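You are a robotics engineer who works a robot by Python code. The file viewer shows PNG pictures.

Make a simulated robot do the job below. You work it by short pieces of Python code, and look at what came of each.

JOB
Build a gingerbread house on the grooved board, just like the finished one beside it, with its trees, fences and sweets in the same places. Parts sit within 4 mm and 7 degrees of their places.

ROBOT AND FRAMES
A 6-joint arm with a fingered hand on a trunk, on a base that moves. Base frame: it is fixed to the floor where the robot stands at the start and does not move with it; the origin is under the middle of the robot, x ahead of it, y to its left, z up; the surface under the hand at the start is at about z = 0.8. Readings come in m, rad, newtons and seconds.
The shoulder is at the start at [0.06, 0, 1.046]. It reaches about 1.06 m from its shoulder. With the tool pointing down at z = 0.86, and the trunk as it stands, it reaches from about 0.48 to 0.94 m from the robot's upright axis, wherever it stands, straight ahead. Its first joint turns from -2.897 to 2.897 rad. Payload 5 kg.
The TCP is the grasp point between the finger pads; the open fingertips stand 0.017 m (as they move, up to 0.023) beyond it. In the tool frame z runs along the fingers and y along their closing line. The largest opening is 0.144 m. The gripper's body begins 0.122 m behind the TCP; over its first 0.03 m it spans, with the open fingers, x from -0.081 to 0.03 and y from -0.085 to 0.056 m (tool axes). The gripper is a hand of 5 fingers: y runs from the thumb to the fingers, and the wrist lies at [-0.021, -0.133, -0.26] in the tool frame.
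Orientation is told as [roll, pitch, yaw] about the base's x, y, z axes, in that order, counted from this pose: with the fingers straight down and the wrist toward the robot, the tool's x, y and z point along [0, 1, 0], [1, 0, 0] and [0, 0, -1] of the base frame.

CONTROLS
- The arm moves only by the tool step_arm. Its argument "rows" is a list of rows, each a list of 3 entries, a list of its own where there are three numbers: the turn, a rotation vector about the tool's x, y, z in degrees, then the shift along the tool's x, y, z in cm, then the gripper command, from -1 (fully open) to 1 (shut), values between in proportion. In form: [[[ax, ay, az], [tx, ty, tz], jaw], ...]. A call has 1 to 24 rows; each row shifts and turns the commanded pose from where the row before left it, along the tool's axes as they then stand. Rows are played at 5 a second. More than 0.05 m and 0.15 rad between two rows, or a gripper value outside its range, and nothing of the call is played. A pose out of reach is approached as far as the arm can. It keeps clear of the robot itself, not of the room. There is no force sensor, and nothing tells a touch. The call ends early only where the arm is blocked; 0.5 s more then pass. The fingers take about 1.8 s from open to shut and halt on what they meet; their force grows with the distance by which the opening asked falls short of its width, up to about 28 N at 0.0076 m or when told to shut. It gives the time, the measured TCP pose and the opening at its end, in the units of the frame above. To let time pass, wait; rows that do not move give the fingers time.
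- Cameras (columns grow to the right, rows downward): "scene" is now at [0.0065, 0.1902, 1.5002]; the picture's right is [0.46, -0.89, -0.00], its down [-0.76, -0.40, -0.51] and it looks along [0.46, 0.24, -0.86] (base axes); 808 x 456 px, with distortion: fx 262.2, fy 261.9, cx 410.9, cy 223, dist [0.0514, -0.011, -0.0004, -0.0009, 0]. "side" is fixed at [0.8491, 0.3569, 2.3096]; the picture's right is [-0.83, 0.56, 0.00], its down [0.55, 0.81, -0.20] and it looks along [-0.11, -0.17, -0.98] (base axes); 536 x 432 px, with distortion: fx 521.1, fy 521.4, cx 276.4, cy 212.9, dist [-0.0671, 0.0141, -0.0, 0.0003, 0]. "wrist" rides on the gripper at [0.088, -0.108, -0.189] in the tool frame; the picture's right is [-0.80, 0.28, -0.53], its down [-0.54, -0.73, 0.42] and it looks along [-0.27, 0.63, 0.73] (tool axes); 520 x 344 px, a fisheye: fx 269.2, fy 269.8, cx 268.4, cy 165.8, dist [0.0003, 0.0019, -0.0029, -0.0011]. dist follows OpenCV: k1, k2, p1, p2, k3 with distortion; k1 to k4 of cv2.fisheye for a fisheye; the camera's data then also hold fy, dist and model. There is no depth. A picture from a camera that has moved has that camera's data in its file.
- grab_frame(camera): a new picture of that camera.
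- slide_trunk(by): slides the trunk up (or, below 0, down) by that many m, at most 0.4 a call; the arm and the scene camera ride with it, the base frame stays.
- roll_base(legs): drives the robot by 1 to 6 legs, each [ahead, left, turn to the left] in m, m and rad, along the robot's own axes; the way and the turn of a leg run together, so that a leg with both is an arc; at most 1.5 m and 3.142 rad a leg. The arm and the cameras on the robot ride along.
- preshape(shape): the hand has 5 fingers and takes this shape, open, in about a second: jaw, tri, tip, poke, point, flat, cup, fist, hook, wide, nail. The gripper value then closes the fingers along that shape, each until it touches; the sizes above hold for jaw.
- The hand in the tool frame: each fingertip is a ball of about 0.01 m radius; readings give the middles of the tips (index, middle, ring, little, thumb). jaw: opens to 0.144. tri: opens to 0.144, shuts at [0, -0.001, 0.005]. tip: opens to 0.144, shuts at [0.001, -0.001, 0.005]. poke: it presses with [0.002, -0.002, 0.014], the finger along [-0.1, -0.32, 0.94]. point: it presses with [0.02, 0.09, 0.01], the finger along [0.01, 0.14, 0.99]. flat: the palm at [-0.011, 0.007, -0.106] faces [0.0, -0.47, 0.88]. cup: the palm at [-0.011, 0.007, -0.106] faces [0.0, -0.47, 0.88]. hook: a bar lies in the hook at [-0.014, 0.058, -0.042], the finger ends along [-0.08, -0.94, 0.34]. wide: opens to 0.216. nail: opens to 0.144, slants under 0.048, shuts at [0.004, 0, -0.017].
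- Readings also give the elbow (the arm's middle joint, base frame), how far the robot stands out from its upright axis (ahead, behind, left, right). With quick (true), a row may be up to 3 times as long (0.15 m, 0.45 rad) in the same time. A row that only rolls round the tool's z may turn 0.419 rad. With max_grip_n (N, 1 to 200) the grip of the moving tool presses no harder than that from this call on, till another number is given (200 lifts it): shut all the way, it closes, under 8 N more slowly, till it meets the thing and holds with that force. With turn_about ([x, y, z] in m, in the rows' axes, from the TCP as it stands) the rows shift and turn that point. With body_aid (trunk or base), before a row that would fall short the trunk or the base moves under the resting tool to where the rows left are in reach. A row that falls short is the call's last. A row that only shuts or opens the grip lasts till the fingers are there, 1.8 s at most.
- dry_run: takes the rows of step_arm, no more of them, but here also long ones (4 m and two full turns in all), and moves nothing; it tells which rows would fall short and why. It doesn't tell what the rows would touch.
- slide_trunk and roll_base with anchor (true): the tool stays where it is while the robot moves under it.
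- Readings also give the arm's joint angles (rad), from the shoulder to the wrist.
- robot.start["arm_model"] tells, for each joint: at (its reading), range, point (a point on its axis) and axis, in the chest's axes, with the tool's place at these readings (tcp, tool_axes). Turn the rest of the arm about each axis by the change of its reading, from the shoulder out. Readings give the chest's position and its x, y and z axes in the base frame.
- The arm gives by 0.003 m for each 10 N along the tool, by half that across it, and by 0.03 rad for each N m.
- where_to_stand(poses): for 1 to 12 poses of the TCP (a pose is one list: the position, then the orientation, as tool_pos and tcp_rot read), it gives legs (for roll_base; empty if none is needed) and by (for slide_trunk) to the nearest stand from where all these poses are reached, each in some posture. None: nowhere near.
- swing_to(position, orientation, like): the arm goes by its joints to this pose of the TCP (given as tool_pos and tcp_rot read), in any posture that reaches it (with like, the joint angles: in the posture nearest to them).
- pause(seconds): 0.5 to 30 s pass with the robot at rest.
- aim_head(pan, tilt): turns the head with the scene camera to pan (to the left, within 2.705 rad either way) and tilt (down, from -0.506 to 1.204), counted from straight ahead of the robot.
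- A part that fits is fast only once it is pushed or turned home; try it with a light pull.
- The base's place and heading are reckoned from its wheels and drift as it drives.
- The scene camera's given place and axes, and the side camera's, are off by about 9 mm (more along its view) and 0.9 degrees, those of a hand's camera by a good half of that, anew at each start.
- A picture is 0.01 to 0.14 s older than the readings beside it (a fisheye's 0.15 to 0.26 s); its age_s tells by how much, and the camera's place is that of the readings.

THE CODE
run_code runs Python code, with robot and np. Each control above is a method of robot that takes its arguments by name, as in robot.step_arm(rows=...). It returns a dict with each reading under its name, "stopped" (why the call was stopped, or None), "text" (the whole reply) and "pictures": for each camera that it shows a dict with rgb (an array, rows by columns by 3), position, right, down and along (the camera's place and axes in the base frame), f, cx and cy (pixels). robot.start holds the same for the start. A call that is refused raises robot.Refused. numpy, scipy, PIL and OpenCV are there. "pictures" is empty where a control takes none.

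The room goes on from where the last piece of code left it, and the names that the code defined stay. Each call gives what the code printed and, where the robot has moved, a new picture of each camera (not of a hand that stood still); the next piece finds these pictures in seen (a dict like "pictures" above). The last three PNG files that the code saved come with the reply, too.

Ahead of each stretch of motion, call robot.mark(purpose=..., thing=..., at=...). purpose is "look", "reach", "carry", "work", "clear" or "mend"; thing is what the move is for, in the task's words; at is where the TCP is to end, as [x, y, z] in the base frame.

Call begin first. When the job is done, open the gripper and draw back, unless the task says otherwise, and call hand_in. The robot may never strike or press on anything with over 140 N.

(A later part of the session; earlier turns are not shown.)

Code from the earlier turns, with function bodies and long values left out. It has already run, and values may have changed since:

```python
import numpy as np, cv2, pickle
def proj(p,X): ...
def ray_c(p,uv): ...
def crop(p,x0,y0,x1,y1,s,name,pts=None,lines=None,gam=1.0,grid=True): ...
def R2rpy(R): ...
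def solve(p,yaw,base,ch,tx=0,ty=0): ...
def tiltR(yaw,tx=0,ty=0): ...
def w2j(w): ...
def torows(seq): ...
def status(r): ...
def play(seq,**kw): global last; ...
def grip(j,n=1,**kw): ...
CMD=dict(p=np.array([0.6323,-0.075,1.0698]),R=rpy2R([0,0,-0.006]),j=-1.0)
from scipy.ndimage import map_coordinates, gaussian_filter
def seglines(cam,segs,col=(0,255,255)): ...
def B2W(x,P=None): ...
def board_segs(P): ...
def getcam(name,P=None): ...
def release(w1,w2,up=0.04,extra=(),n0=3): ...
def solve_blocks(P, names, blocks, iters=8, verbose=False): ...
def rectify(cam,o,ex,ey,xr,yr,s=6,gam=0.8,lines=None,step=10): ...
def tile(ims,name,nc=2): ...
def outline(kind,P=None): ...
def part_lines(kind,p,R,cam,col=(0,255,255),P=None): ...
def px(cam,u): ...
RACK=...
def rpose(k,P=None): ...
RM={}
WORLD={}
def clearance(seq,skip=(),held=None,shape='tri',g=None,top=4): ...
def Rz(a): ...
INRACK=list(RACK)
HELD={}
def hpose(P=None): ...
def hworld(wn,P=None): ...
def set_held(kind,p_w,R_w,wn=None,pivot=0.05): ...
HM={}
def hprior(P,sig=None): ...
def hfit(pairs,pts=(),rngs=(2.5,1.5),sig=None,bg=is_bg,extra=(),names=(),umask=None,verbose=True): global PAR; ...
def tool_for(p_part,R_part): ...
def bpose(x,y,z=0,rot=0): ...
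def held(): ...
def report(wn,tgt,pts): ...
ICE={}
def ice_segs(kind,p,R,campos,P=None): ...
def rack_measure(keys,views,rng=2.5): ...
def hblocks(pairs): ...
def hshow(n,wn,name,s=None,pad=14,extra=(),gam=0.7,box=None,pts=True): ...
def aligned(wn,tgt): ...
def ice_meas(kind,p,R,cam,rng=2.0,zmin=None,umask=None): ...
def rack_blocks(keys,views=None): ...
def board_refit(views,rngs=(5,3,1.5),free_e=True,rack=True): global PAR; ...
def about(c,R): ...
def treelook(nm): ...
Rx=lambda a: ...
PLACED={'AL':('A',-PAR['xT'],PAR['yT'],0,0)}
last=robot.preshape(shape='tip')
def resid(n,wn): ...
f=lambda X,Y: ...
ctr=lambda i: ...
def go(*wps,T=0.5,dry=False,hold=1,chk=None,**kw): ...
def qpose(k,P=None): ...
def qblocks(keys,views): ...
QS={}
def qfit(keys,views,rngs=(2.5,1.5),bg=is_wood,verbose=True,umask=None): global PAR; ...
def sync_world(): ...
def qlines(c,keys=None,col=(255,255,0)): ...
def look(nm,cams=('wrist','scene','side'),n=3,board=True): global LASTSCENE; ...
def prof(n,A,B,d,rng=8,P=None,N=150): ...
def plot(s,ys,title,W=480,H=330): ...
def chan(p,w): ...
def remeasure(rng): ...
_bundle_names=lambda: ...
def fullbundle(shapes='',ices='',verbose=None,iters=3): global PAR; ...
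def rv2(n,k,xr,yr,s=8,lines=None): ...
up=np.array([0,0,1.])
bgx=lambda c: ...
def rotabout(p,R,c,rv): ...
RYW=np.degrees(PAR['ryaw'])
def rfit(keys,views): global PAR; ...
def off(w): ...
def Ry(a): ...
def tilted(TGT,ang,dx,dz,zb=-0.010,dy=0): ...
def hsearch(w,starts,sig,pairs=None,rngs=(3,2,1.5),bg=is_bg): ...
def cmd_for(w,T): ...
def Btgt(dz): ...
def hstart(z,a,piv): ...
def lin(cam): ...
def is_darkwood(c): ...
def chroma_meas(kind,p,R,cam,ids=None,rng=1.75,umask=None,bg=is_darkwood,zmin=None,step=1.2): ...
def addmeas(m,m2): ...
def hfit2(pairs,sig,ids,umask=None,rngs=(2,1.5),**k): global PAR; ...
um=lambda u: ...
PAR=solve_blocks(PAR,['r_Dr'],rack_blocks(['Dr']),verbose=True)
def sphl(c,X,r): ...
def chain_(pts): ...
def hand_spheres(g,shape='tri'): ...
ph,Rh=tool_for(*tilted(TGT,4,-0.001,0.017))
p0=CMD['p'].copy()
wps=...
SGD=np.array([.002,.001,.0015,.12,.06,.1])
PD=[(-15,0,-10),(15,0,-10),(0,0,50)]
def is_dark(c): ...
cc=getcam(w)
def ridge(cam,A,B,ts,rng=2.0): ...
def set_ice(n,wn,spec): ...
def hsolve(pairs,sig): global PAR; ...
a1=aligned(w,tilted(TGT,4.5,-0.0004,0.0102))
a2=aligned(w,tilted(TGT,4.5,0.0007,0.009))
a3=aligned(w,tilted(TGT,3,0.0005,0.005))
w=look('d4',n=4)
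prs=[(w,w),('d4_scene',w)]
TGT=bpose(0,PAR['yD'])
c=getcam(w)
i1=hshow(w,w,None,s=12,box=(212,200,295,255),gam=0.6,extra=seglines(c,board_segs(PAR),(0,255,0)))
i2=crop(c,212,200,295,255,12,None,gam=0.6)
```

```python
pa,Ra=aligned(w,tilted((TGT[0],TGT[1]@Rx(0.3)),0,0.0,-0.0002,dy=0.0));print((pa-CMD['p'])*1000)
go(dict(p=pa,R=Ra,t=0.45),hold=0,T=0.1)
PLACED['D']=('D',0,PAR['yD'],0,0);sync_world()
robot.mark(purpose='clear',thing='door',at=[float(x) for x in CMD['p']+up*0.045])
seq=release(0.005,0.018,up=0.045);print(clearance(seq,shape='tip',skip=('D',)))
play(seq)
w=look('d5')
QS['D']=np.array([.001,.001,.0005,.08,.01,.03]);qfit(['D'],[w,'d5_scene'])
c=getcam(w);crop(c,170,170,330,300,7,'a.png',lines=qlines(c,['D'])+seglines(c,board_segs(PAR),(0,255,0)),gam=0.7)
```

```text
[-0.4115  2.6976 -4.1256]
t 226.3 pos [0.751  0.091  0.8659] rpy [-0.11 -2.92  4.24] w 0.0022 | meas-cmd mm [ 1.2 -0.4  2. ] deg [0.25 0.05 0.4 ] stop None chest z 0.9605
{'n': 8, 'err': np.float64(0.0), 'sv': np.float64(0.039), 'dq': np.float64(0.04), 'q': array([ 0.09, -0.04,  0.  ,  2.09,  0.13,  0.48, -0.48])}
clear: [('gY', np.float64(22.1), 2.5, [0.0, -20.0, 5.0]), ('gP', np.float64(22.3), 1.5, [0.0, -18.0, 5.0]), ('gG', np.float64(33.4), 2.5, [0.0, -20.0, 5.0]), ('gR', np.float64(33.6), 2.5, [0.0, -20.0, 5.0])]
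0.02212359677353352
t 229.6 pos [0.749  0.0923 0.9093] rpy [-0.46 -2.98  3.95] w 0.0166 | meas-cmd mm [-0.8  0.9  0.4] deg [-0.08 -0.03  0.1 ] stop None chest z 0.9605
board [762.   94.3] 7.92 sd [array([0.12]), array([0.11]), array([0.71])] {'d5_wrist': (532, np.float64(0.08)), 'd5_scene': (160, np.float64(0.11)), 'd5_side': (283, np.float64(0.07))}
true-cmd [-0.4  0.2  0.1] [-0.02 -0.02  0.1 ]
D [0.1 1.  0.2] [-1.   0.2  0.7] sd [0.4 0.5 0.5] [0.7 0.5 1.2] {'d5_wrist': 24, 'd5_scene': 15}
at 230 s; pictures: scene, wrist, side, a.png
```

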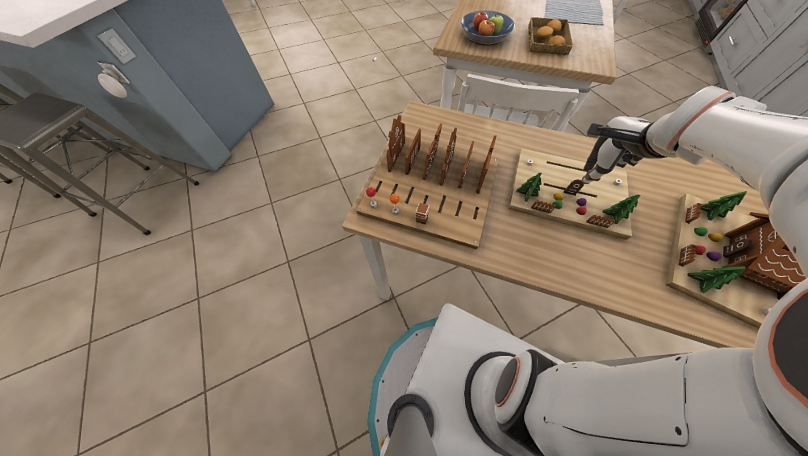

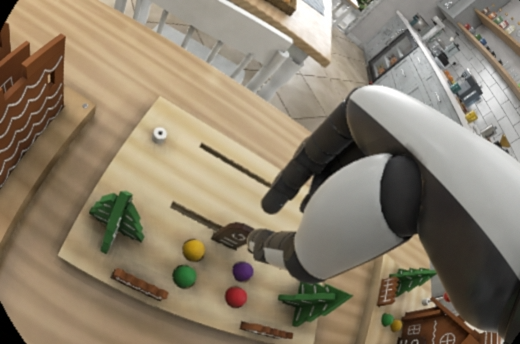

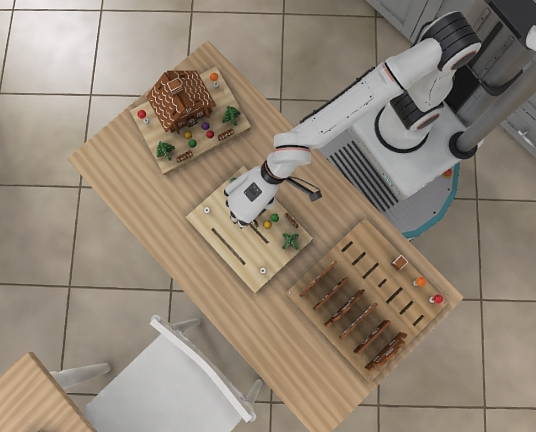

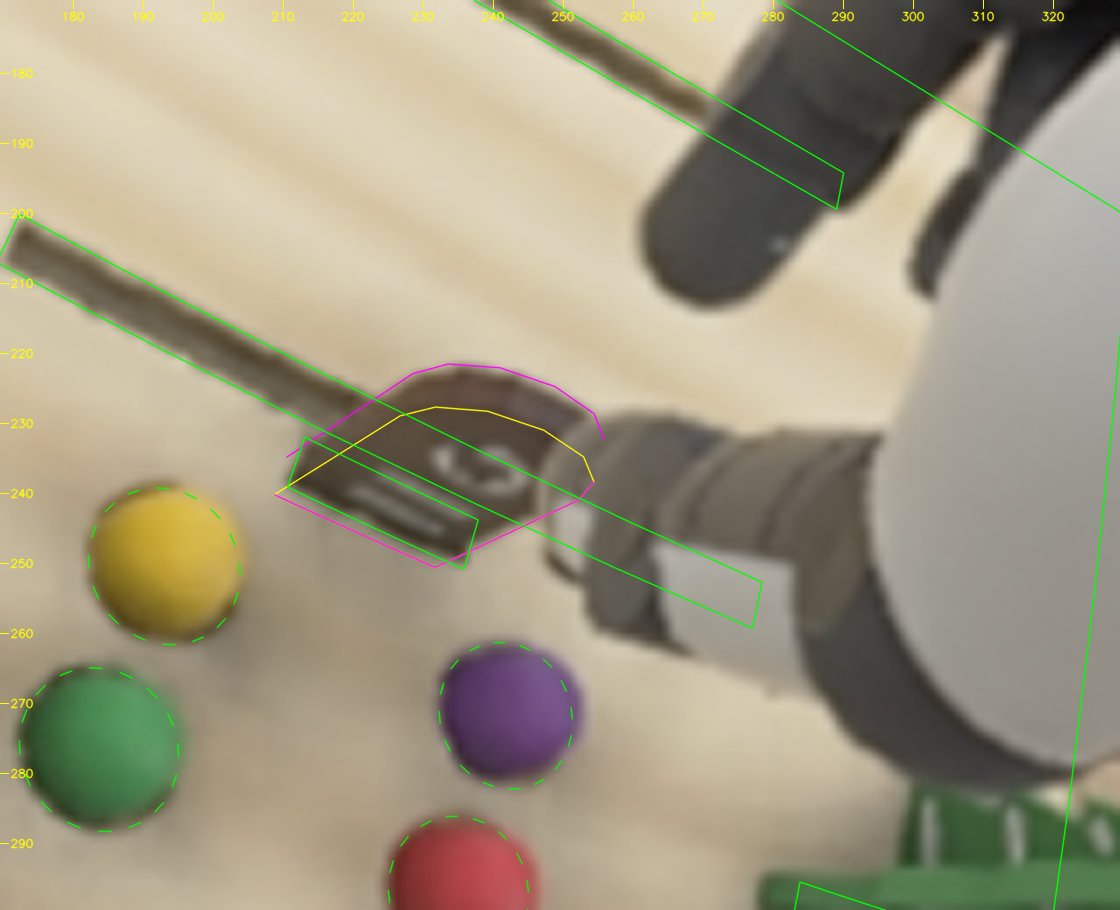

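```python
base=last['chest position'][:2];BY=np.degrees(PAR['byaw'])
tests=[]
for k,yaws,zs in (('G1',(-82,98),(0.113,0.24)),('G2',(98,),(0.113,0.24)),('S1',(-82,98),(0.06,0.19)),('S2',(-82,98),(0.06,0.19)),('R1',(-82,98,8),(0.09,0.2)),('R2',(-82,98,8),(0.09,0.2))):
    for y in yaws:
        for z in zs: tests.append((k,rpose(k)[0]+up*z,y))
for nm,q,yaws,zs in (('back',(0,.09),(8,),(0.113,0.22)),('front',(0,0),(8,),(0.113,0.22)),('wallL',(-.052,.045),(98,-82),(0.07,0.17)),('wallR',(.052,.045),(98,-82),(0.07,0.17))):
    for y in yaws:
        for z in zs: tests.append((nm,B2W([*q,z]),y))
for nm,p,y in tests:
    o=[]
    for ch in (0.96,1.01,1.06):
        q,e,sv=solve(p,y,base,ch);o.append('e%.3f sv%.3f q4=%.2f q6=%.2f q7=%.2f'%(e,sv,q[3],q[5],q[6]))
    print(nm,y,round(p[2],3),' | '.join(o))
```

```text
G1 -82 0.934 e0.000 sv0.065 q4=1.14 q6=2.26 q7=1.41 | e0.000 sv0.074 q4=1.23 q6=2.11 q7=1.56 | e0.000 sv0.081 q4=1.29 q6=1.97 q7=1.68
G1 -82 1.061 e0.963 sv0.015 q4=0.05 q6=2.86 q7=-3.00 | e0.000 sv0.042 q4=0.95 q6=2.58 q7=1.08 | e0.000 sv0.059 q4=1.08 q6=2.36 q7=1.32
G1 98 0.934 e0.000 sv0.108 q4=1.51 q6=1.41 q7=-1.97 | e0.000 sv0.110 q4=1.59 q6=1.30 q7=-2.01 | e0.000 sv0.110 q4=1.64 q6=1.20 q7=-2.06
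G1 98 1.061 e0.000 sv0.092 q4=1.23 q6=1.72 q7=-1.90 | e0.000 sv0.100 q4=1.36 q6=1.59 q7=-1.92 | e0.000 sv0.106 q4=1.46 q6=1.47 q7=-1.95
G2 98 0.933 e0.000 sv0.090 q4=1.26 q6=1.29 q7=-1.66 | e0.000 sv0.094 q4=1.34 q6=1.19 q7=-1.70 | e0.000 sv0.095 q4=1.40 q6=1.09 q7=-1.75
G2 98 1.06 e0.000 sv0.068 q4=0.92 q6=1.63 q7=-1.60 | e0.000 sv0.080 q4=1.08 q6=1.48 q7=-1.61 | e0.000 sv0.088 q4=1.20 q6=1.36 q7=-1.64
S1 -82 0.88 e0.000 sv0.087 q4=1.39 q6=1.97 q7=1.61 | e0.000 sv0.092 q4=1.44 q6=1.85 q7=1.72 | e0.000 sv0.095 q4=1.48 q6=1.74 q7=1.82
S1 -82 1.01 e0.000 sv0.061 q4=1.14 q6=2.38 q7=1.20 | e0.000 sv0.074 q4=1.25 q6=2.21 q7=1.39 | e0.000 sv0.083 q4=1.34 q6=2.06 q7=1.53
S1 98 0.88 e0.000 sv0.113 q4=1.63 q6=1.35 q7=-2.11 | e0.000 sv0.114 q4=1.68 q6=1.25 q7=-2.16 | e0.000 sv0.112 q4=1.72 q6=1.16 q7=-2.21
S1 98 1.01 e0.000 sv0.103 q4=1.41 q6=1.65 q7=-2.03 | e0.000 sv0.109 q4=1.51 q6=1.53 q7=-2.06 | e0.000 sv0.112 q4=1.59 q6=1.42 q7=-2.09
S2 -82 0.879 e0.000 sv0.037 q4=0.77 q6=2.47 q7=1.34 | e0.000 sv0.048 q4=0.86 q6=2.29 q7=1.52 | e0.000 sv0.054 q4=0.92 q6=2.15 q7=1.65
S2 -82 1.009 e0.663 sv0.019 q4=0.03 q6=1.89 q7=-3.00 | e0.697 sv0.019 q4=0.03 q6=2.16 q7=-3.00 | e0.000 sv0.028 q4=0.69 q6=2.62 q7=1.19
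S2 98 0.879 e0.000 sv0.101 q4=1.45 q6=1.21 q7=-1.81 | e0.000 sv0.101 q4=1.51 q6=1.11 q7=-1.86 | e0.000 sv0.099 q4=1.54 q6=1.03 q7=-1.92
S2 98 1.009 e0.000 sv0.089 q4=1.21 q6=1.50 q7=-1.72 | e0.000 sv0.096 q4=1.32 q6=1.38 q7=-1.75 | e0.000 sv0.100 q4=1.41 q6=1.27 q7=-1.78
R1 -82 0.91 e0.000 sv0.092 q4=1.47 q6=1.95 q7=1.54 | e0.000 sv0.098 q4=1.53 q6=1.82 q7=1.66 | e0.000 sv0.101 q4=1.58 q6=1.71 q7=1.77
R1 -82 1.02 e0.000 sv0.071 q4=1.25 q6=2.29 q7=1.21 | e0.000 sv0.083 q4=1.36 q6=2.12 q7=1.38 | e0.000 sv0.091 q4=1.45 q6=1.98 q7=1.52
R1 98 0.91 e0.000 sv0.114 q4=1.61 q6=1.48 q7=-2.19 | e0.000 sv0.116 q4=1.67 q6=1.38 q7=-2.23 | e0.000 sv0.116 q4=1.72 q6=1.28 q7=-2.27
R1 98 1.02 e0.000 sv0.103 q4=1.40 q6=1.74 q7=-2.14 | e0.000 sv0.109 q4=1.51 q6=1.62 q7=-2.16 | e0.000 sv0.113 q4=1.59 q6=1.51 q7=-2.19
R1 8 0.91 e0.000 sv0.068 q4=2.05 q6=0.62 q7=0.46 | e0.000 sv0.055 q4=2.11 q6=0.49 q7=0.62 | e0.000 sv0.041 q4=2.16 q6=0.36 q7=0.85
R1 8 1.02 e0.000 sv0.095 q4=1.84 q6=0.92 q7=0.23 | e0.000 sv0.083 q4=1.95 q6=0.78 q7=0.33 | e0.000 sv0.071 q4=2.03 q6=0.65 q7=0.44
R2 -82 0.91 e0.000 sv0.053 q4=0.98 q6=2.35 q7=1.40 | e0.000 sv0.062 q4=1.06 q6=2.19 q7=1.55 | e0.000 sv0.069 q4=1.12 q6=2.05 q7=1.68
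R2 -82 1.02 e0.728 sv0.019 q4=0.03 q6=2.17 q7=-3.00 | e0.000 sv0.034 q4=0.82 q6=2.62 q7=1.12 | e0.000 sv0.050 q4=0.95 q6=2.39 q7=1.36
R2 98 0.91 e0.000 sv0.105 q4=1.49 q6=1.31 q7=-1.88 | e0.000 sv0.106 q4=1.55 q6=1.21 q7=-1.93 | e0.000 sv0.105 q4=1.60 q6=1.12 q7=-1.98
R2 98 1.02 e0.000 sv0.094 q4=1.27 q6=1.56 q7=-1.81 | e0.000 sv0.100 q4=1.38 q6=1.44 q7=-1.84 | e0.000 sv0.104 q4=1.47 q6=1.33 q7=-1.88
R2 8 0.91 e0.000 sv0.090 q4=1.80 q6=0.82 q7=0.81 | e0.000 sv0.079 q4=1.86 q6=0.71 q7=0.95 | e0.000 sv0.068 q4=1.91 q6=0.61 q7=1.12
R2 8 1.02 e0.000 sv0.103 q4=1.60 q6=1.09 q7=0.55 | e0.000 sv0.100 q4=1.70 q6=0.96 q7=0.66 | e0.000 sv0.092 q4=1.79 q6=0.84 q7=0.78
back 8 0.933 e0.000 sv0.082 q4=1.67 q6=0.70 q7=-0.52 | e0.000 sv0.069 q4=1.74 q6=0.57 q7=-0.54 | e0.000 sv0.054 q4=1.79 q6=0.45 q7=-0.58
back 8 1.04 e0.000 sv0.100 q4=1.46 q6=0.99 q7=-0.54 | e0.000 sv0.097 q4=1.57 q6=0.85 q7=-0.52 | e0.000 sv0.084 q4=1.66 q6=0.72 q7=-0.52
front 8 0.933 e0.000 sv0.072 q4=1.96 q6=0.65 q7=-0.60 | e0.000 sv0.059 q4=2.03 q6=0.52 q7=-0.64 | e0.000 sv0.044 q4=2.09 q6=0.38 q7=-0.74
front 8 1.04 e0.000 sv0.099 q4=1.75 q6=0.95 q7=-0.59 | e0.000 sv0.087 q4=1.85 q6=0.81 q7=-0.59 | e0.000 sv0.074 q4=1.95 q6=0.67 q7=-0.60
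wallL 98 0.89 e0.000 sv0.090 q4=1.22 q6=1.81 q7=-2.51 | e0.000 sv0.094 q4=1.29 q6=1.70 q7=-2.52 | e0.000 sv0.096 q4=1.33 q6=1.60 q7=-2.54
wallL 98 0.99 e0.000 sv0.074 q4=1.02 q6=2.08 q7=-2.52 | e0.000 sv0.083 q4=1.14 q6=1.94 q7=-2.51 | e0.000 sv0.090 q4=1.22 q6=1.81 q7=-2.51
wallL -82 0.89 e0.000 sv0.097 q4=1.48 q6=1.65 q7=1.43 | e0.000 sv0.101 q4=1.54 q6=1.54 q7=1.54 | e0.000 sv0.103 q4=1.58 q6=1.44 q7=1.64
wallL -82 0.99 e0.000 sv0.085 q4=1.30 q6=1.90 q7=1.19 | e0.000 sv0.092 q4=1.40 q6=1.77 q7=1.31 | e0.000 sv0.097 q4=1.48 q6=1.65 q7=1.43
wallR 98 0.89 e0.000 sv0.074 q4=1.03 q6=2.02 q7=-2.69 | e0.000 sv0.080 q4=1.10 q6=1.89 q7=-2.68 | e0.000 sv0.084 q4=1.15 q6=1.79 q7=-2.68
wallR 98 0.99 e0.000 sv0.051 q4=0.78 q6=2.35 q7=-2.75 | e0.000 sv0.065 q4=0.93 q6=2.16 q7=-2.71 | e0.000 sv0.074 q4=1.03 q6=2.02 q7=-2.69
wallR -82 0.89 e0.000 sv0.100 q4=1.52 q6=1.51 q7=1.36 | e0.000 sv0.103 q4=1.58 q6=1.40 q7=1.47 | e0.000 sv0.104 q4=1.61 q6=1.31 q7=1.58
wallR -82 0.99 e0.000 sv0.090 q4=1.34 q6=1.74 q7=1.13 | e0.000 sv0.096 q4=1.44 q6=1.62 q7=1.25 | e0.000 sv0.100 q4=1.52 q6=1.51 q7=1.36
at 230 s; pictures: none, as the robot has not moved
```

```python
for k in ('G1','G2','S1','S2','R1'): PAR=solve_blocks(PAR,['r_'+k],rack_blocks([k]),verbose=True)
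sync_world();print(PAR['sh_G']*1000)
pT,RT=rpose('G1');Rg=tiltR(RYW-90);pg=pT+up*0.110
robot.mark(purpose='reach',thing='back gable',at=[float(x) for x in pg])
z0=last['chest position'][2]
r=robot.slide_trunk(by=0.06);last=r;CMD['p']=CMD['p']+up*0.06;status(r)
r=robot.preshape(shape='tri');last=r;CMD['j']=-1.0;status(r);print(r['fingertips'])
p0=CMD['p'].copy()
wps=[dict(p=p0+[-0.01,0.08,0.03],R=tiltR(-15),j=-0.4),dict(p=pg+up*0.075+[0,-0.06,0],R=tiltR(-75),j=w2j(0.02)),dict(p=pg+up*0.06,R=Rg,v=0.12),dict(p=pg+up*0.048,v=0.08)]
seq=go(*wps,dry=True,chk=dict(shape='tri'))
print(robot.dry_run(rows=torows(seq))['text'][:400])
```

```text
r_G1 [-0.57  0.5   1.44  0.92  1.88  2.46] +- [0.08 0.13 0.08 1.32 1.22 1.12]
  r_G2 [-0.28  1.72  0.54  0.25  0.81 -0.54] +- [0.13 0.16 0.19 1.73 2.2  1.3 ]
  r_S1 [-0.92 -0.23  0.37 -1.63  2.06  2.88] +- [0.11 0.17 0.11 2.44 2.09 1.59]
  r_S2 [-1.22  0.43  0.06 -6.33  0.67 -0.92] +- [0.17 0.23 0.17 3.44 2.64 2.03]
  r_R1 [-0.6  -0.35  0.37  0.02  0.24 -1.2 ] +- [0.07 0.11 0.06 1.11 1.07 0.74]
[ 70.1743  -9.9998  70.1026  62.4212  56.6235  75.9445  56.3066  37.725   47.8435  37.7376  47.6477  84.437   36.0083  96.9206  42.7349 103.3501  43.9804
 109.7201  35.9936 117.5776  30.8768 116.1652  23.6013 108.6637   0.6988 131.6865]
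t 230.9 pos [0.7497 0.0914 0.9683] rpy [-0.46 -2.98  3.95] w 0.0166 | meas-cmd mm [-0.1  0.  -0.6] deg [-0.08 -0.03  0.1 ] stop None chest z 1.0192
t 231.8 pos [0.7499 0.0914 0.9687] rpy [-0.46 -2.98  3.95] w 0.1346 | meas-cmd mm [ 0.1  0.  -0.2] deg [-0.08 -0.03  0.1 ] stop None chest z 1.0193
[[0.0118, 0.0789, 0.0067], [-0.0126, 0.0785, 0.0061], [-0.035, -0.0106, -0.0789], [-0.0506, -0.0126, -0.088], [-0.0003, -0.0807, 0.0026]]
clear: [('G1', np.float64(16.2), 16.5, [0.0, -21.0, 5.0]), ('R2', np.float64(49.7), 16.5, [0.0, -21.0, 5.0]), ('R1', np.float64(67.4), 8.5, [0.0, -37.0, 5.0]), ('BL', np.float64(74.5), 3.5, [0.0, -63.0, 5.0])]
{'n': 17, 'err': np.float64(0.0), 'sv': np.float64(0.053), 'dq': np.float64(0.36), 'q': array([-0.82,  0.61,  0.  ,  1.17, -1.29,  2.21,  1.46])}
every row is in reach
fingertips at the last pose, as now bent (base frame): [[0.707, 0.361, 0.974], [0.682, 0.356, 0.973], [0.646, 0.444, 1.057], [0.63, 0.443, 1.067], [0.671, 0.521, 0.976]]
at 233 s; pictures: scene, wrist, side
```

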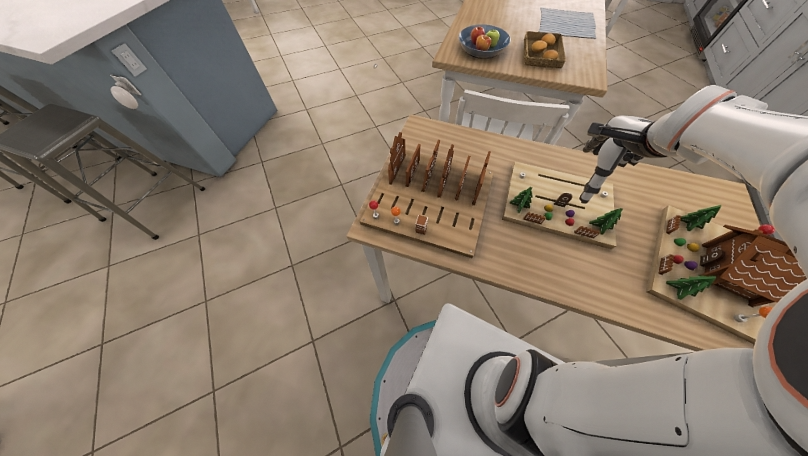

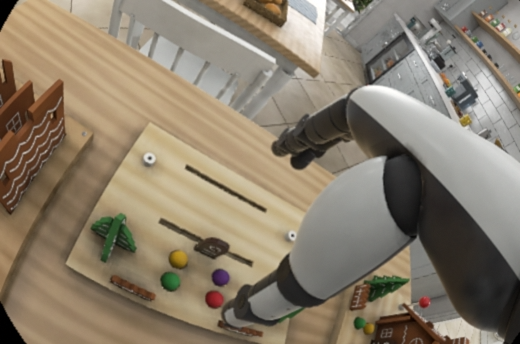

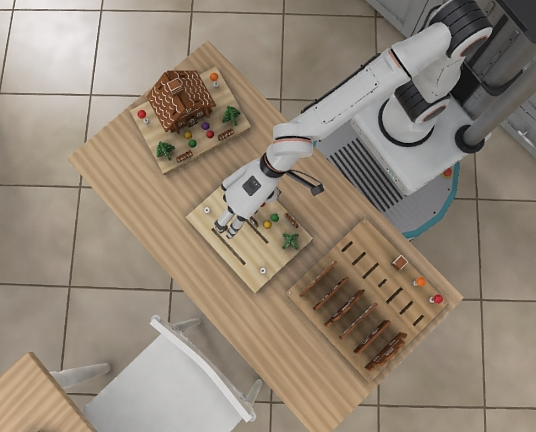

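```python
w=look('k0',n=4)
wps[0]['t']=1.2
go(*wps,hold=2,chk=dict(shape='tri',min=0.01))
w=look('k1',board=False,n=4)
rack_measure(['G1','S1','R1'],[w,'k1_scene','k1_side'],2);PAR=solve_blocks(PAR,['r_G1'],rack_blocks(['G1']),verbose=True);rfit(['R2'],[w,'k1_scene','k1_side','k0_scene','k0_side','d2_wrist'])
c=getcam(w);crop(c,60,60,460,344,3,'a.png',lines=sum([part_lines(RACK[k][0],*rpose(k),c) for k in ('G1','R2','S1','R1')],[]),gam=0.8);print(last['fingertips'])
```

```text
board [762.   94.2] 7.94 sd [array([0.12]), array([0.12]), array([0.74])] {'k0_wrist': (591, np.float64(0.1)), 'k0_scene': (155, np.float64(0.11)), 'k0_side': (266, np.float64(0.08))}
true-cmd [-0.1  0.1 -0.2] [-0.02 -0.04  0.12]
clear: [('G1', np.float64(16.2), 19.5, [0.0, -21.0, 5.0]), ('R2', np.float64(49.7), 19.5, [0.0, -21.0, 5.0]), ('R1', np.float64(67.4), 11.5, [0.0, -38.0, 5.0]), ('BL', np.float64(75.4), 6.0, [0.0, -65.0, 5.0])]
t 246.1 pos [0.6816 0.4403 0.9789] rpy [ -0.06  -0.06 -81.76] w 0.021 | meas-cmd mm [-2.8  1.6  0. ] deg [-0.06  0.05  0.06] stop None chest z 1.0198
true-cmd [-1.6  1.  -0.7] [-0.27 -0.06  0.09]
  r_G1 [-0.59  0.54  1.45  1.36  1.82  1.96] +- [0.07 0.11 0.08 1.14 1.18 0.94]
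R2 [-0.5  0.6  0.5] [ 4.2 -0.1 -0.2] sd [0.4 0.4 0.2] {'d2_wrist': 52, 'k1_wrist': 50, 'k1_scene': 37, 'k0_scene': 37, 'k0_side': 11}
[[0.0123, 0.0203, 0.0055], [-0.0112, 0.0202, 0.0058], [-0.0351, -0.01, -0.08], [-0.0506, -0.0126, -0.088], [0.0, -0.0206, 0.0033]]
at 246 s; pictures: scene, wrist, side, a.png
```

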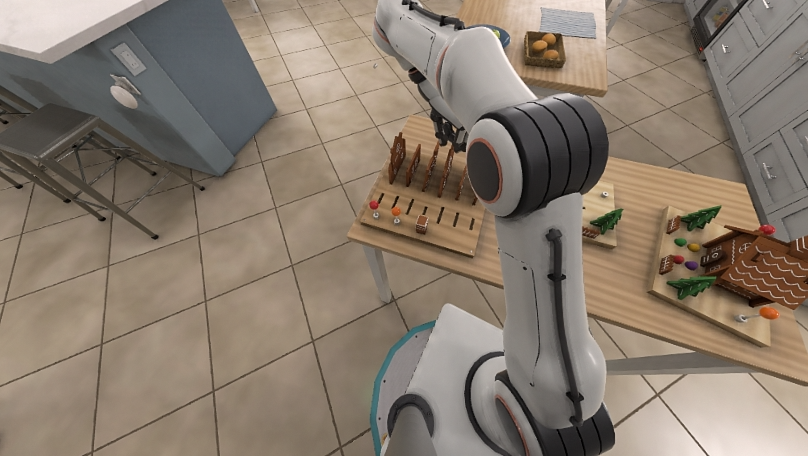

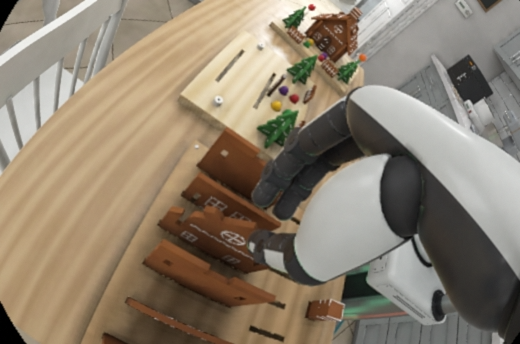

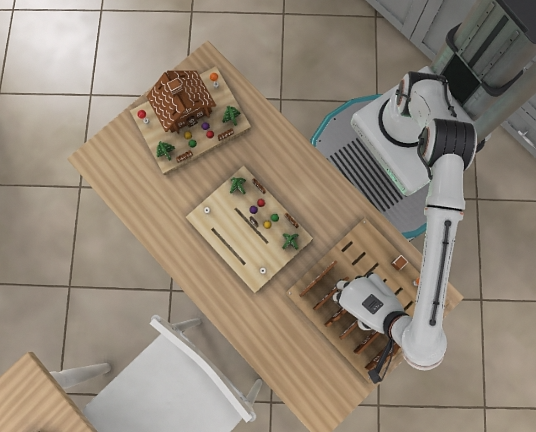

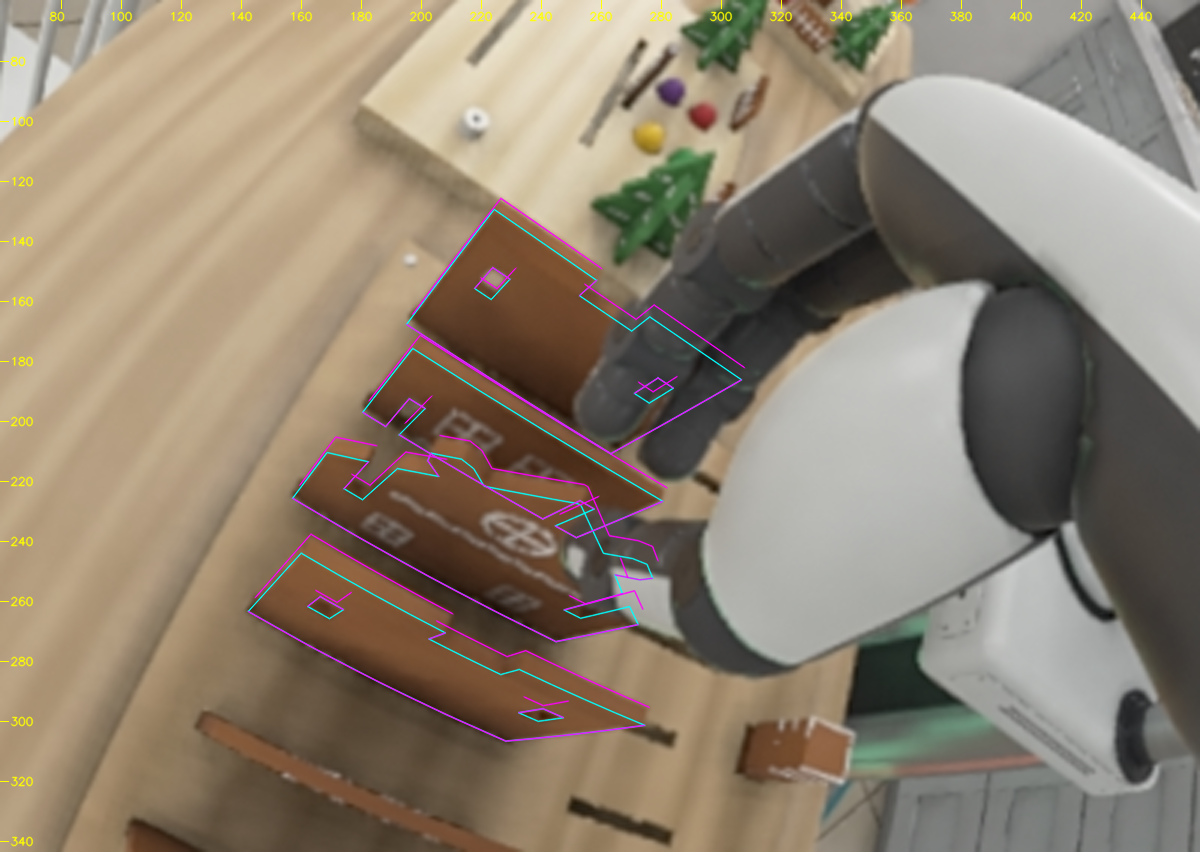

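```python
def gshape(g):
    W,Ha,x1,x2,zs,s,hw,th,ch=g;r=np.sqrt(.5)
    t=np.array([r,-r]);n=np.array([r,r]);ap=np.array([0,Ha])
    P=[(W,-0.010),(W,Ha-W),(x2,Ha-x2),(x2,zs),(x1,zs),(x1,Ha-x1),ap+t*(s+hw),ap+t*(s+hw)+n*(th-ch),ap+t*(s+hw-ch)+n*th,ap+t*(s-hw+ch)+n*th,ap+t*(s-hw)+n*(th-ch),ap+t*(s-hw),(1e-5,Ha)]
    return np.array([np.array(p) for p in P]).ravel()
PAR['g']=np.array([70,132,47.8,56.3,38,41.5,8.7,13,3.5])*1e-3;G0=PAR['g'].copy()
def withg(f): return lambda P:f({**P,'sh_G':gshape(P['g'])})
gv=sorted({n for (k,n) in RM if k in ('G1','G2')}|{'k1_wrist','k1_scene','k0_scene','k0_side','k0_wrist','d0_wrist','d2_wrist','t0_wrist','t1_wrist','h0_wrist','h2_wrist','h6_wrist','h8_wrist','u0_wrist','u2_wrist'})
for k in ('G1','G2'): PAR['r_'+k][2]=0
PAR['sh_G']=gshape(PAR['g']+np.array([0,1,0,0,1,0,0,0,0])*1e-3)
for rng in (2.5,1.5):
    rack_measure(['G1','G2'],gv,rng)
    B=[(d+['g'],withg(f),fs) if fs is not None else (d,f,fs) for d,f,fs in rack_blocks(['G1','G2'])]
    B+=[(['g'],lambda P:(P['g']-G0)/0.003,None)]+[(['r_'+k],lambda P,k=k:P['r_'+k][[2,4]]/[1e-5,1e-4],None) for k in ('G1','G2')]
    PAR=solve_blocks(PAR,['g','r_G1','r_G2'],B,verbose=True);PAR['sh_G']=gshape(PAR['g'])
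print({k:len(m['i']) for k,m in RM.items() if k[0][0]=='G'})
ims=[]
for n,sg in (('k1_wrist',1),('d2_wrist',-1),('h6_wrist',-1),('u2_wrist',-1)):
    p,R=rpose('G1');ims.append(rectify(getcam(n),p+sg*R[:,1]*0.0035,R[:,0],R[:,2],(-80,80),(-15,140),s=4,lines=[outline('G')[0]*1000],step=10))
tile(ims,'a.png',2)
```

```text
g [ 70.04 133.96  47.88  56.34  38.05  42.1    8.48  14.71   4.54] +- [0.06 0.09 0.09 0.11 0.39 0.16 0.14 0.26 0.39]
  r_G1 [-0.58  0.57  0.    2.02  0.01  0.75] +- [0.05 0.11 0.01 1.08 0.1  1.07]
  r_G2 [-0.39  1.63 -0.    1.73  0.    0.35] +- [0.1  0.14 0.01 1.47 0.1  1.21]
  g [ 70.04 133.95  47.85  56.38  37.84  42.06   8.41  15.07   4.09] +- [0.05 0.09 0.08 0.12 0.44 0.14 0.13 0.21 0.32]
  r_G1 [-0.56  0.55  0.    1.94  0.01  0.98] +- [0.05 0.11 0.01 1.07 0.1  1.06]
  r_G2 [-0.41  1.6  -0.    1.47  0.    0.69] +- [0.1  0.14 0.01 1.46 0.1  1.2 ]
{('G1', 'v1_wrist'): 32, ('G1', 'v3_wrist'): 21, ('G1', 'v6_wrist'): 18, ('G1', 'v9c_wrist'): 30, ('G1', 'g3_wrist'): 35, ('G1', 'g4_wrist'): 33, ('G1', 'v0_scene'): 41, ('G1', 'v1_scene'): 29, ('G1', 'a1_scene'): 32, ('G2', 'g3_wrist'): 7, ('G2', 'v0_side'): 29, ('G2', 'v0_scene'): 46, ('G2', 'v1_scene'): 48, ('G2', 'a1_scene'): 48, ('G1', 'a5_wrist'): 95, ('G1', 'a7_wrist'): 94, ('G1', 'a10_wrist'): 59, ('G1', 'a13_wrist'): 59, ('G1', 'b1_wrist'): 54, ('G2', 'a4_wrist'): 12, ('G2', 'a13_wrist'): 102, ('G1', 'b2_wrist'): 52, ('G1', 'b3_wrist'): 43, ('G1', 'b4_wrist'): 44, ('G2', 'b3_wrist'): 8, ('G2', 'b4_wrist'): 23, ('G1', 'b5_wrist'): 69, ('G2', 'b5_wrist'): 24, ('G1', 'b6_wrist'): 75, ('G2', 'b6_wrist'): 10, ('G1', 'f1_wrist'): 16, ('G2', 't0_wrist'): 84, ('G2', 't1_wrist'): 60, ('G1', 'u0_wrist'): 19, ('G2', 'u0_wrist'): 15, ('G1', 'u1_wrist'): 49, ('G1', 'u2_wrist'): 44, ('G2', 'u2_wrist'): 7, ('G1', 'u3_wrist'):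 39, ('G1', 'u4_wrist'): 27, ('G1', 'u5_wrist'): 25, ('G2', 'u5_wrist'): 8, ('G1', 'u6_wrist'): 31, ('G2', 'h0_wrist'): 37, ('G2', 'h1_wrist'): 27, ('G1', 'h2_wrist'): 18, ('G1', 'h3_wrist'): 16, ('G1', 'h5_wrist'): 7, ('G1', 'h6_wrist'): 24, ('G1', 'h7_wrist'): 14, ('G1', 'h8_wrist'): 32, ('G1', 'd0_wrist'): 85, ('G1', 'd1_wrist'): 81, ('G1', 'd1b_wrist'): 81, ('G1', 'd2_wrist'): 86, ('G1', 'd3_wrist'): 17, ('G1', 'd4_wrist'): 8, ('G1', 'd5_wrist'): 21, ('G1', 'k0_wrist'): 26, ('G1', 'k1_wrist'): 31, ('G1', 'k1_scene'): 26, ('G1', 'k0_scene'): 34, ('G2', 'k0_scene'): 48, ('G2', 'k0_side'): 29, ('G2', 'k1_scene'): 49}
at 246 s; pictures: a.png
```

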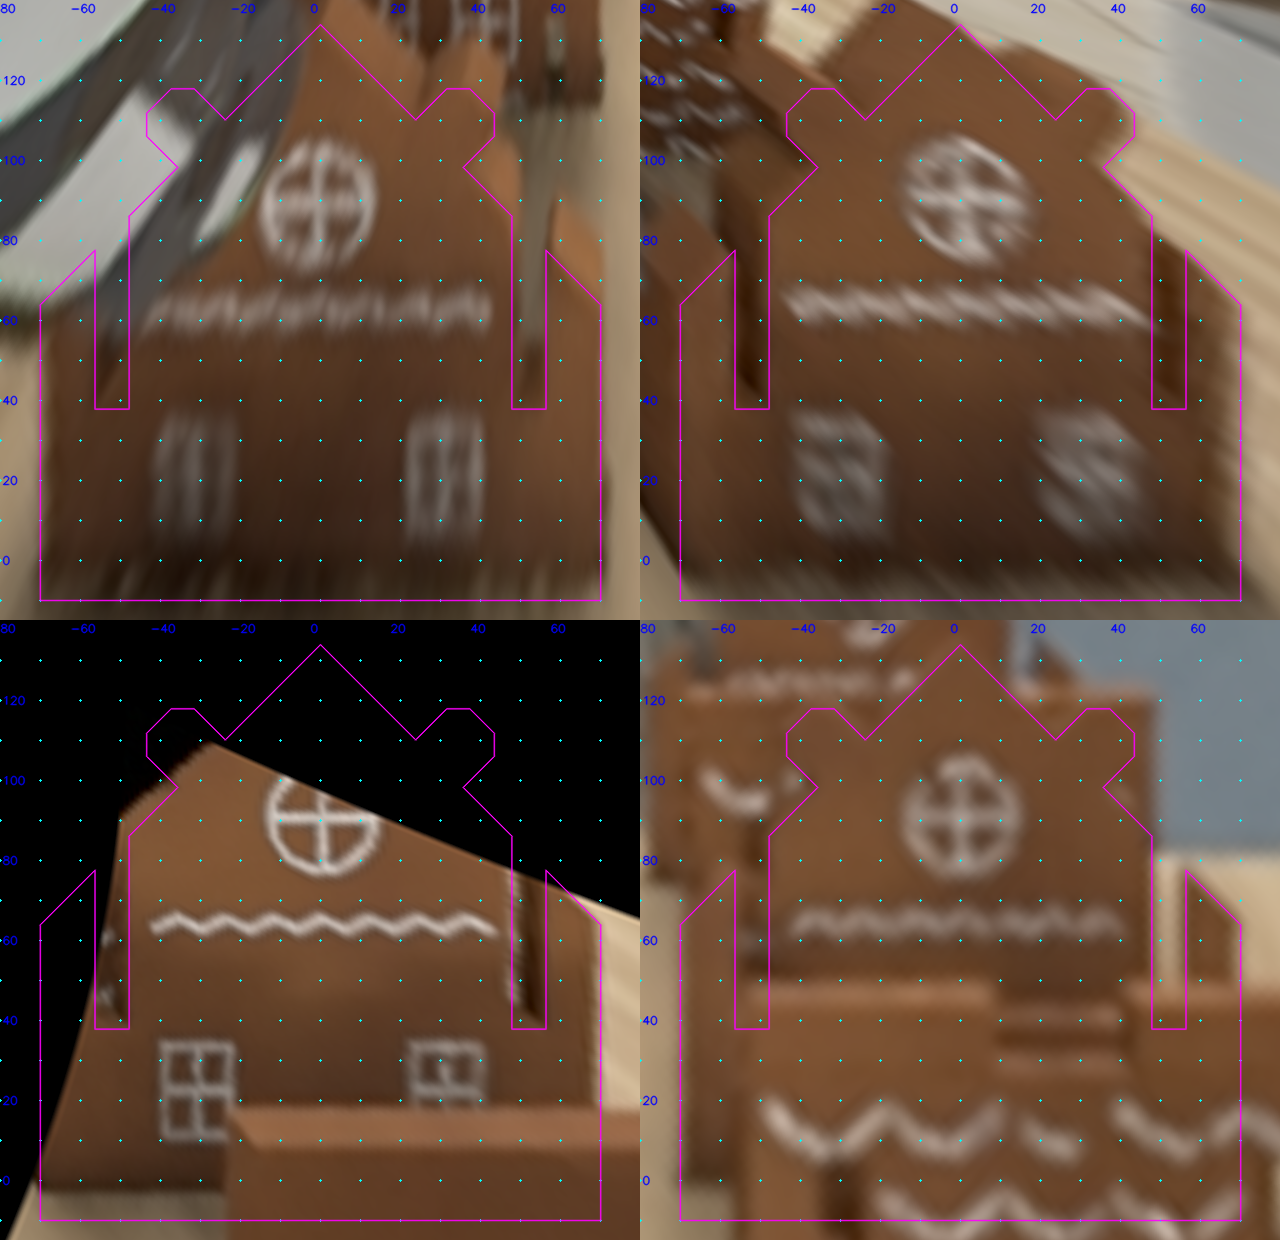

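```python
ring=lambda cx,cz,r,n:[[cx+r*np.cos(a),cz+r*np.sin(a),cx+r*np.cos(a+2*np.pi/n),cz+r*np.sin(a+2*np.pi/n)] for a in np.arange(n)*2*np.pi/n]
ICE['G']=lambda P:np.array([[s*x,z0,s*x,z0+6] for s in(-1,1) for x in (22.5,31,39.5) for z0 in (13.5,25)]+[[0,80,0,87],[0,94,0,101],[-10,90.5,-3,90.5],[3,90.5,10,90.5]])*1e-3
TWO='ABFGS'
pT,RT=rpose('G1');pg=pT+up*0.111+Rg@np.array([-0.0005,0.0010,0])-off(w)*[1,1,0]
go(dict(p=pg,R=Rg,v=0.07),chk=dict(shape='tri',skip=('G1',)),hold=0)
r=grip(1.0,n=2,max_grip_n=12);print(r['fingertips'])
w=look('k2',cams=('wrist',),board=False)
RTf=RT@Rz(180)
set_held('G',pT,RTf,wn=w,pivot=0.106);print(hpose()[0])
hfit([(w,w)],sig=np.array([.001,.001,.0003,.04,.01,.02]))
hshow(w,w,'a.png',pad=15)
```

```text
clear: [('R2', np.float64(15.3), 5.5, [0.0, -25.0, -1.0]), ('S1', np.float64(39.5), 5.5, [12.0, 19.0, 5.0]), ('R1', np.float64(63.2), 5.5, [-13.0, 41.0, -31.0]), ('S2', np.float64(81.1), 5.5, [0.0, -28.0, -6.0])]
t 247.6 pos [0.6847 0.4378 0.9316] rpy [ -0.06  -0.06 -81.76] w 0.021 | meas-cmd mm [-1.   1.1  1.2] deg [-0.06  0.05  0.06] stop None chest z 1.0198
t 249.3 pos [0.6854 0.4377 0.9316] rpy [ -0.06  -0.11 -81.65] w 0.0027 | meas-cmd mm [-0.3  1.   1.2] deg [-0.12  0.04  0.18] stop None chest z 1.0198
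[[0.0113, 0.009, 0.0043], [-0.0119, 0.0094, 0.006], [-0.0343, -0.0109, -0.0869], [-0.0507, -0.0102, -0.0953], [0.0001, -0.0145, 0.0043]]
true-cmd [ 0.8  1.1 -0. ] [-0.24  0.02  0.24]
[-0.0018 -0.0017  0.111 ]
h [-0.  -0.5  0. ] [ 0.5 -0.  -0.6] sd [0.2 0.3 0.3] [0.3 0.3 0.2] {'k2_wrist': (48, np.float64(0.1))}
at 249 s; pictures: scene, wrist, side, a.png
```

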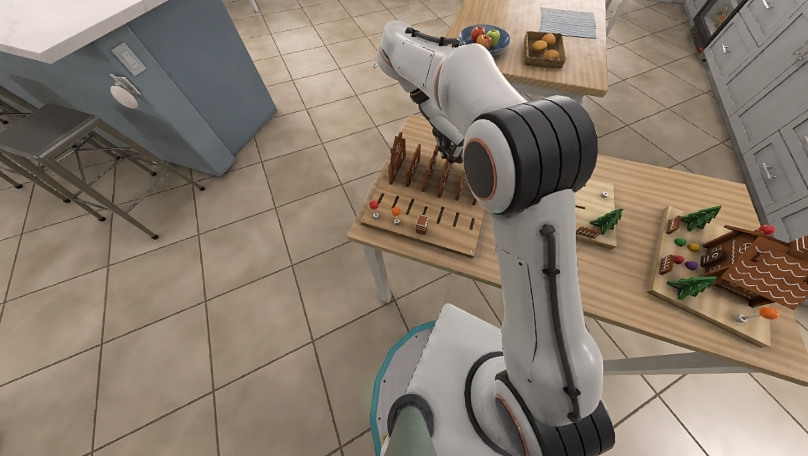

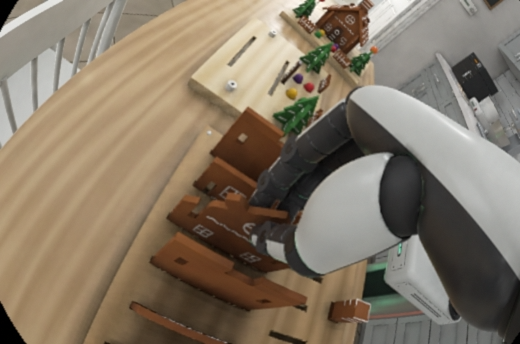

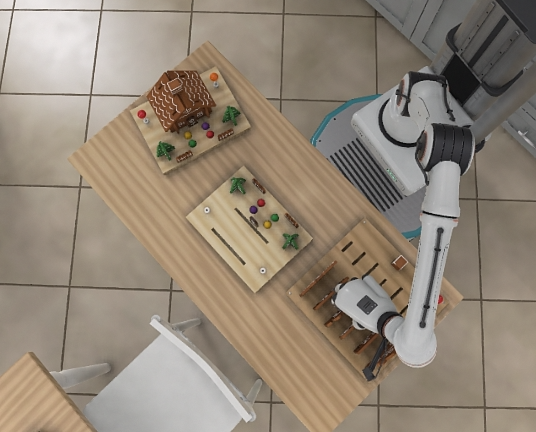

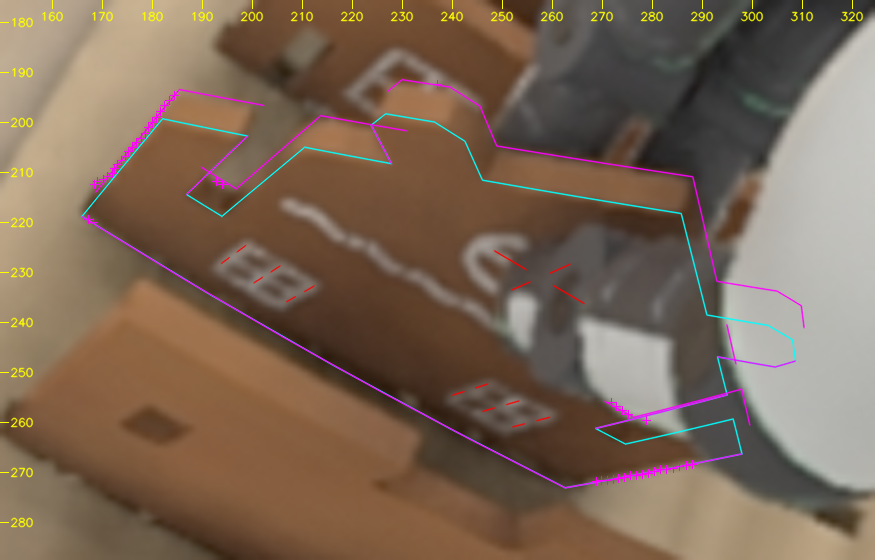

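```python
INRACK.remove('G1');del WORLD['G1']
set_held('G',pT,RTf,wn=w,pivot=0.106)
TGT=bpose(0,PAR['yB']);ph,Rh=tool_for(*tilted(TGT,0,0,0.030));print(np.degrees(R2rpy(Rh)),PAR['gl'])
p0=CMD['p'].copy()
wps=[dict(p=p0+up*0.016,v=0.04),dict(p=p0+up*0.128,v=0.16),dict(p=p0+up*0.128+[0.03,-0.10,0],R=tiltR(-65),v=0.16),dict(p=ph+up*0.085+[-0.03,0.07,0],R=tiltR(-10)),dict(p=ph+up*0.04,R=Rh,v=0.14),dict(p=ph,v=0.09)]
seq=go(*wps,dry=True,chk=dict(shape='tri',held=held(),top=6))
print(robot.dry_run(rows=torows(seq[:24]))['text'][:200])
```

```text
[-0.0555 -0.3438  8.1204] 0.07124911587788042
clear: [('R1', np.float64(13.5), 10.5, 'part'), ('R2', np.float64(20.5), 0.0, [0.0, -22.0, -6.0]), ('BL', np.float64(31.1), 13.0, 'part'), ('AL', np.float64(43.8), 12.5, 'part'), ('sR', np.float64(44.5), 24.0, 'part'), ('sL', np.float64(44.5), 24.0, 'part')]
{'n': 24, 'err': np.float64(0.0), 'sv': np.float64(0.058), 'dq': np.float64(0.25), 'q': array([ 0.06,  0.26,  0.  ,  1.73,  0.09,  0.61, -0.54])}
every row is in reach
fingertips at the last pose, as now bent (base frame): [[0.858, 0.123, 0.956], [0.862, 0.099, 0.955], [0.846, 0.074, 1.048], [0.848, 0.058, 1.056], [0.836, 0.108, 0.957]]
at 249 s; pictures: scene, wrist, side
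```

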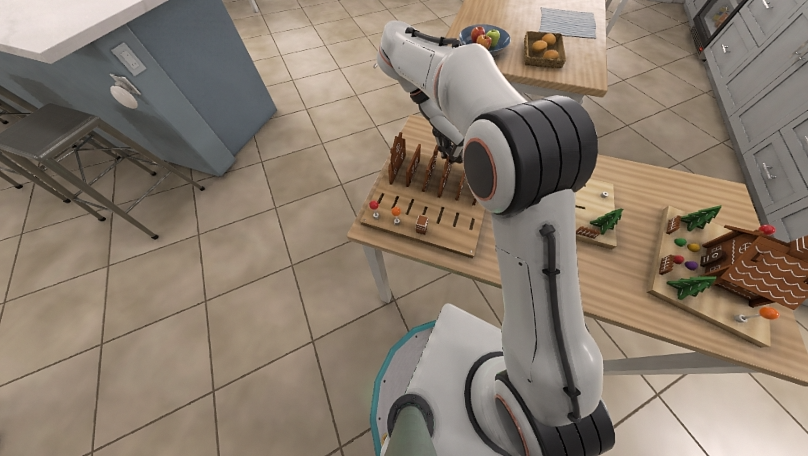

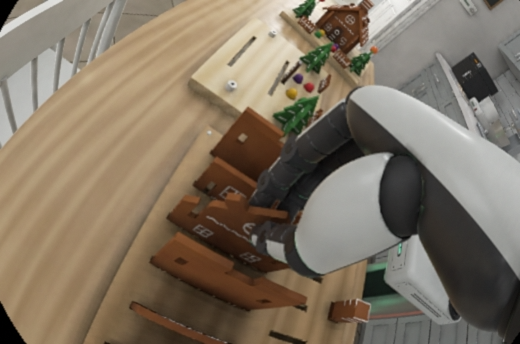

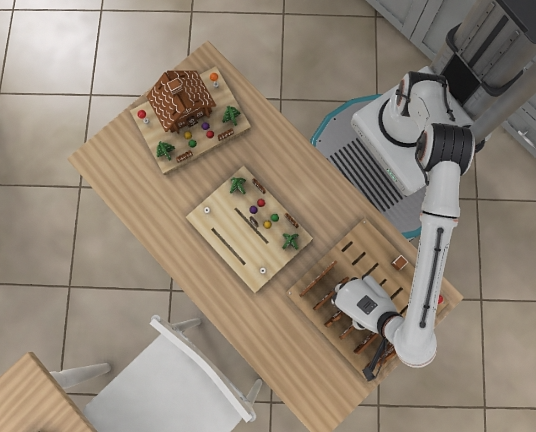

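```python
robot.mark(purpose='carry',thing='back gable',at=[float(x) for x in tool_for(*TGT)[0]])
go(*wps[:2],hold=2,T=0.4,chk=dict(shape='tri',held=held()))
w=look('k3',board=False,n=3);print(last['fingertips'])
SGG=np.array([.002,.001,.002,.1,.03,.04]);PG=[(-70,0,-10),(70,0,-10),(0,0,130)]
def gsearch(w,pairs=None,angs=(0,-2,-4,2),zs=(0,),piv=0.106,sig=None): hsearch(w,[hstart(z,a,piv) for z in zs for a in angs],SGG if sig is None else sig,pairs=pairs)
gsearch(w);hshow(w,w,'a.png',pad=15)
```

```text
clear: [('R2', np.float64(20.5), 0.0, [0.0, -22.0, -6.0]), ('S1', np.float64(44.7), 0.0, [12.0, 12.0, 5.0]), ('R1', np.float64(67.9), 0.0, [-13.0, 36.0, -31.0]), ('S2', np.float64(86.6), 0.0, [0.0, -26.0, -12.0])]
t 251.6 pos [0.6849 0.4369 1.0581] rpy [ -0.06  -0.11 -81.76] w 0.0023 | meas-cmd mm [-0.8  0.2 -0.3] deg [-0.12  0.04  0.06] stop None chest z 1.0197
true-cmd [0.  1.2 0. ] [-0.1  -0.08  0.14]
[[0.0113, 0.009, 0.0043], [-0.013, 0.0089, 0.0064], [-0.0348, -0.0075, -0.092], [-0.0519, -0.0075, -0.1006], [-0.0003, -0.0138, 0.004]]
62.2 89 [-0.   1.5  2.2] [-3.5  0.8 -1.7]
72.0 84 [-0.5 -0.8 -1.2] [-1.7  0.4 -1.9]
69.9 81 [-0.5 -0.7 -1.2] [-1.8  0.4 -1.9]
14.8 18 [ 0.1 -0.5  0.2] [ 4.3 -0.1 -5.7]
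at 252 s; pictures: scene, wrist, side, a.png
```

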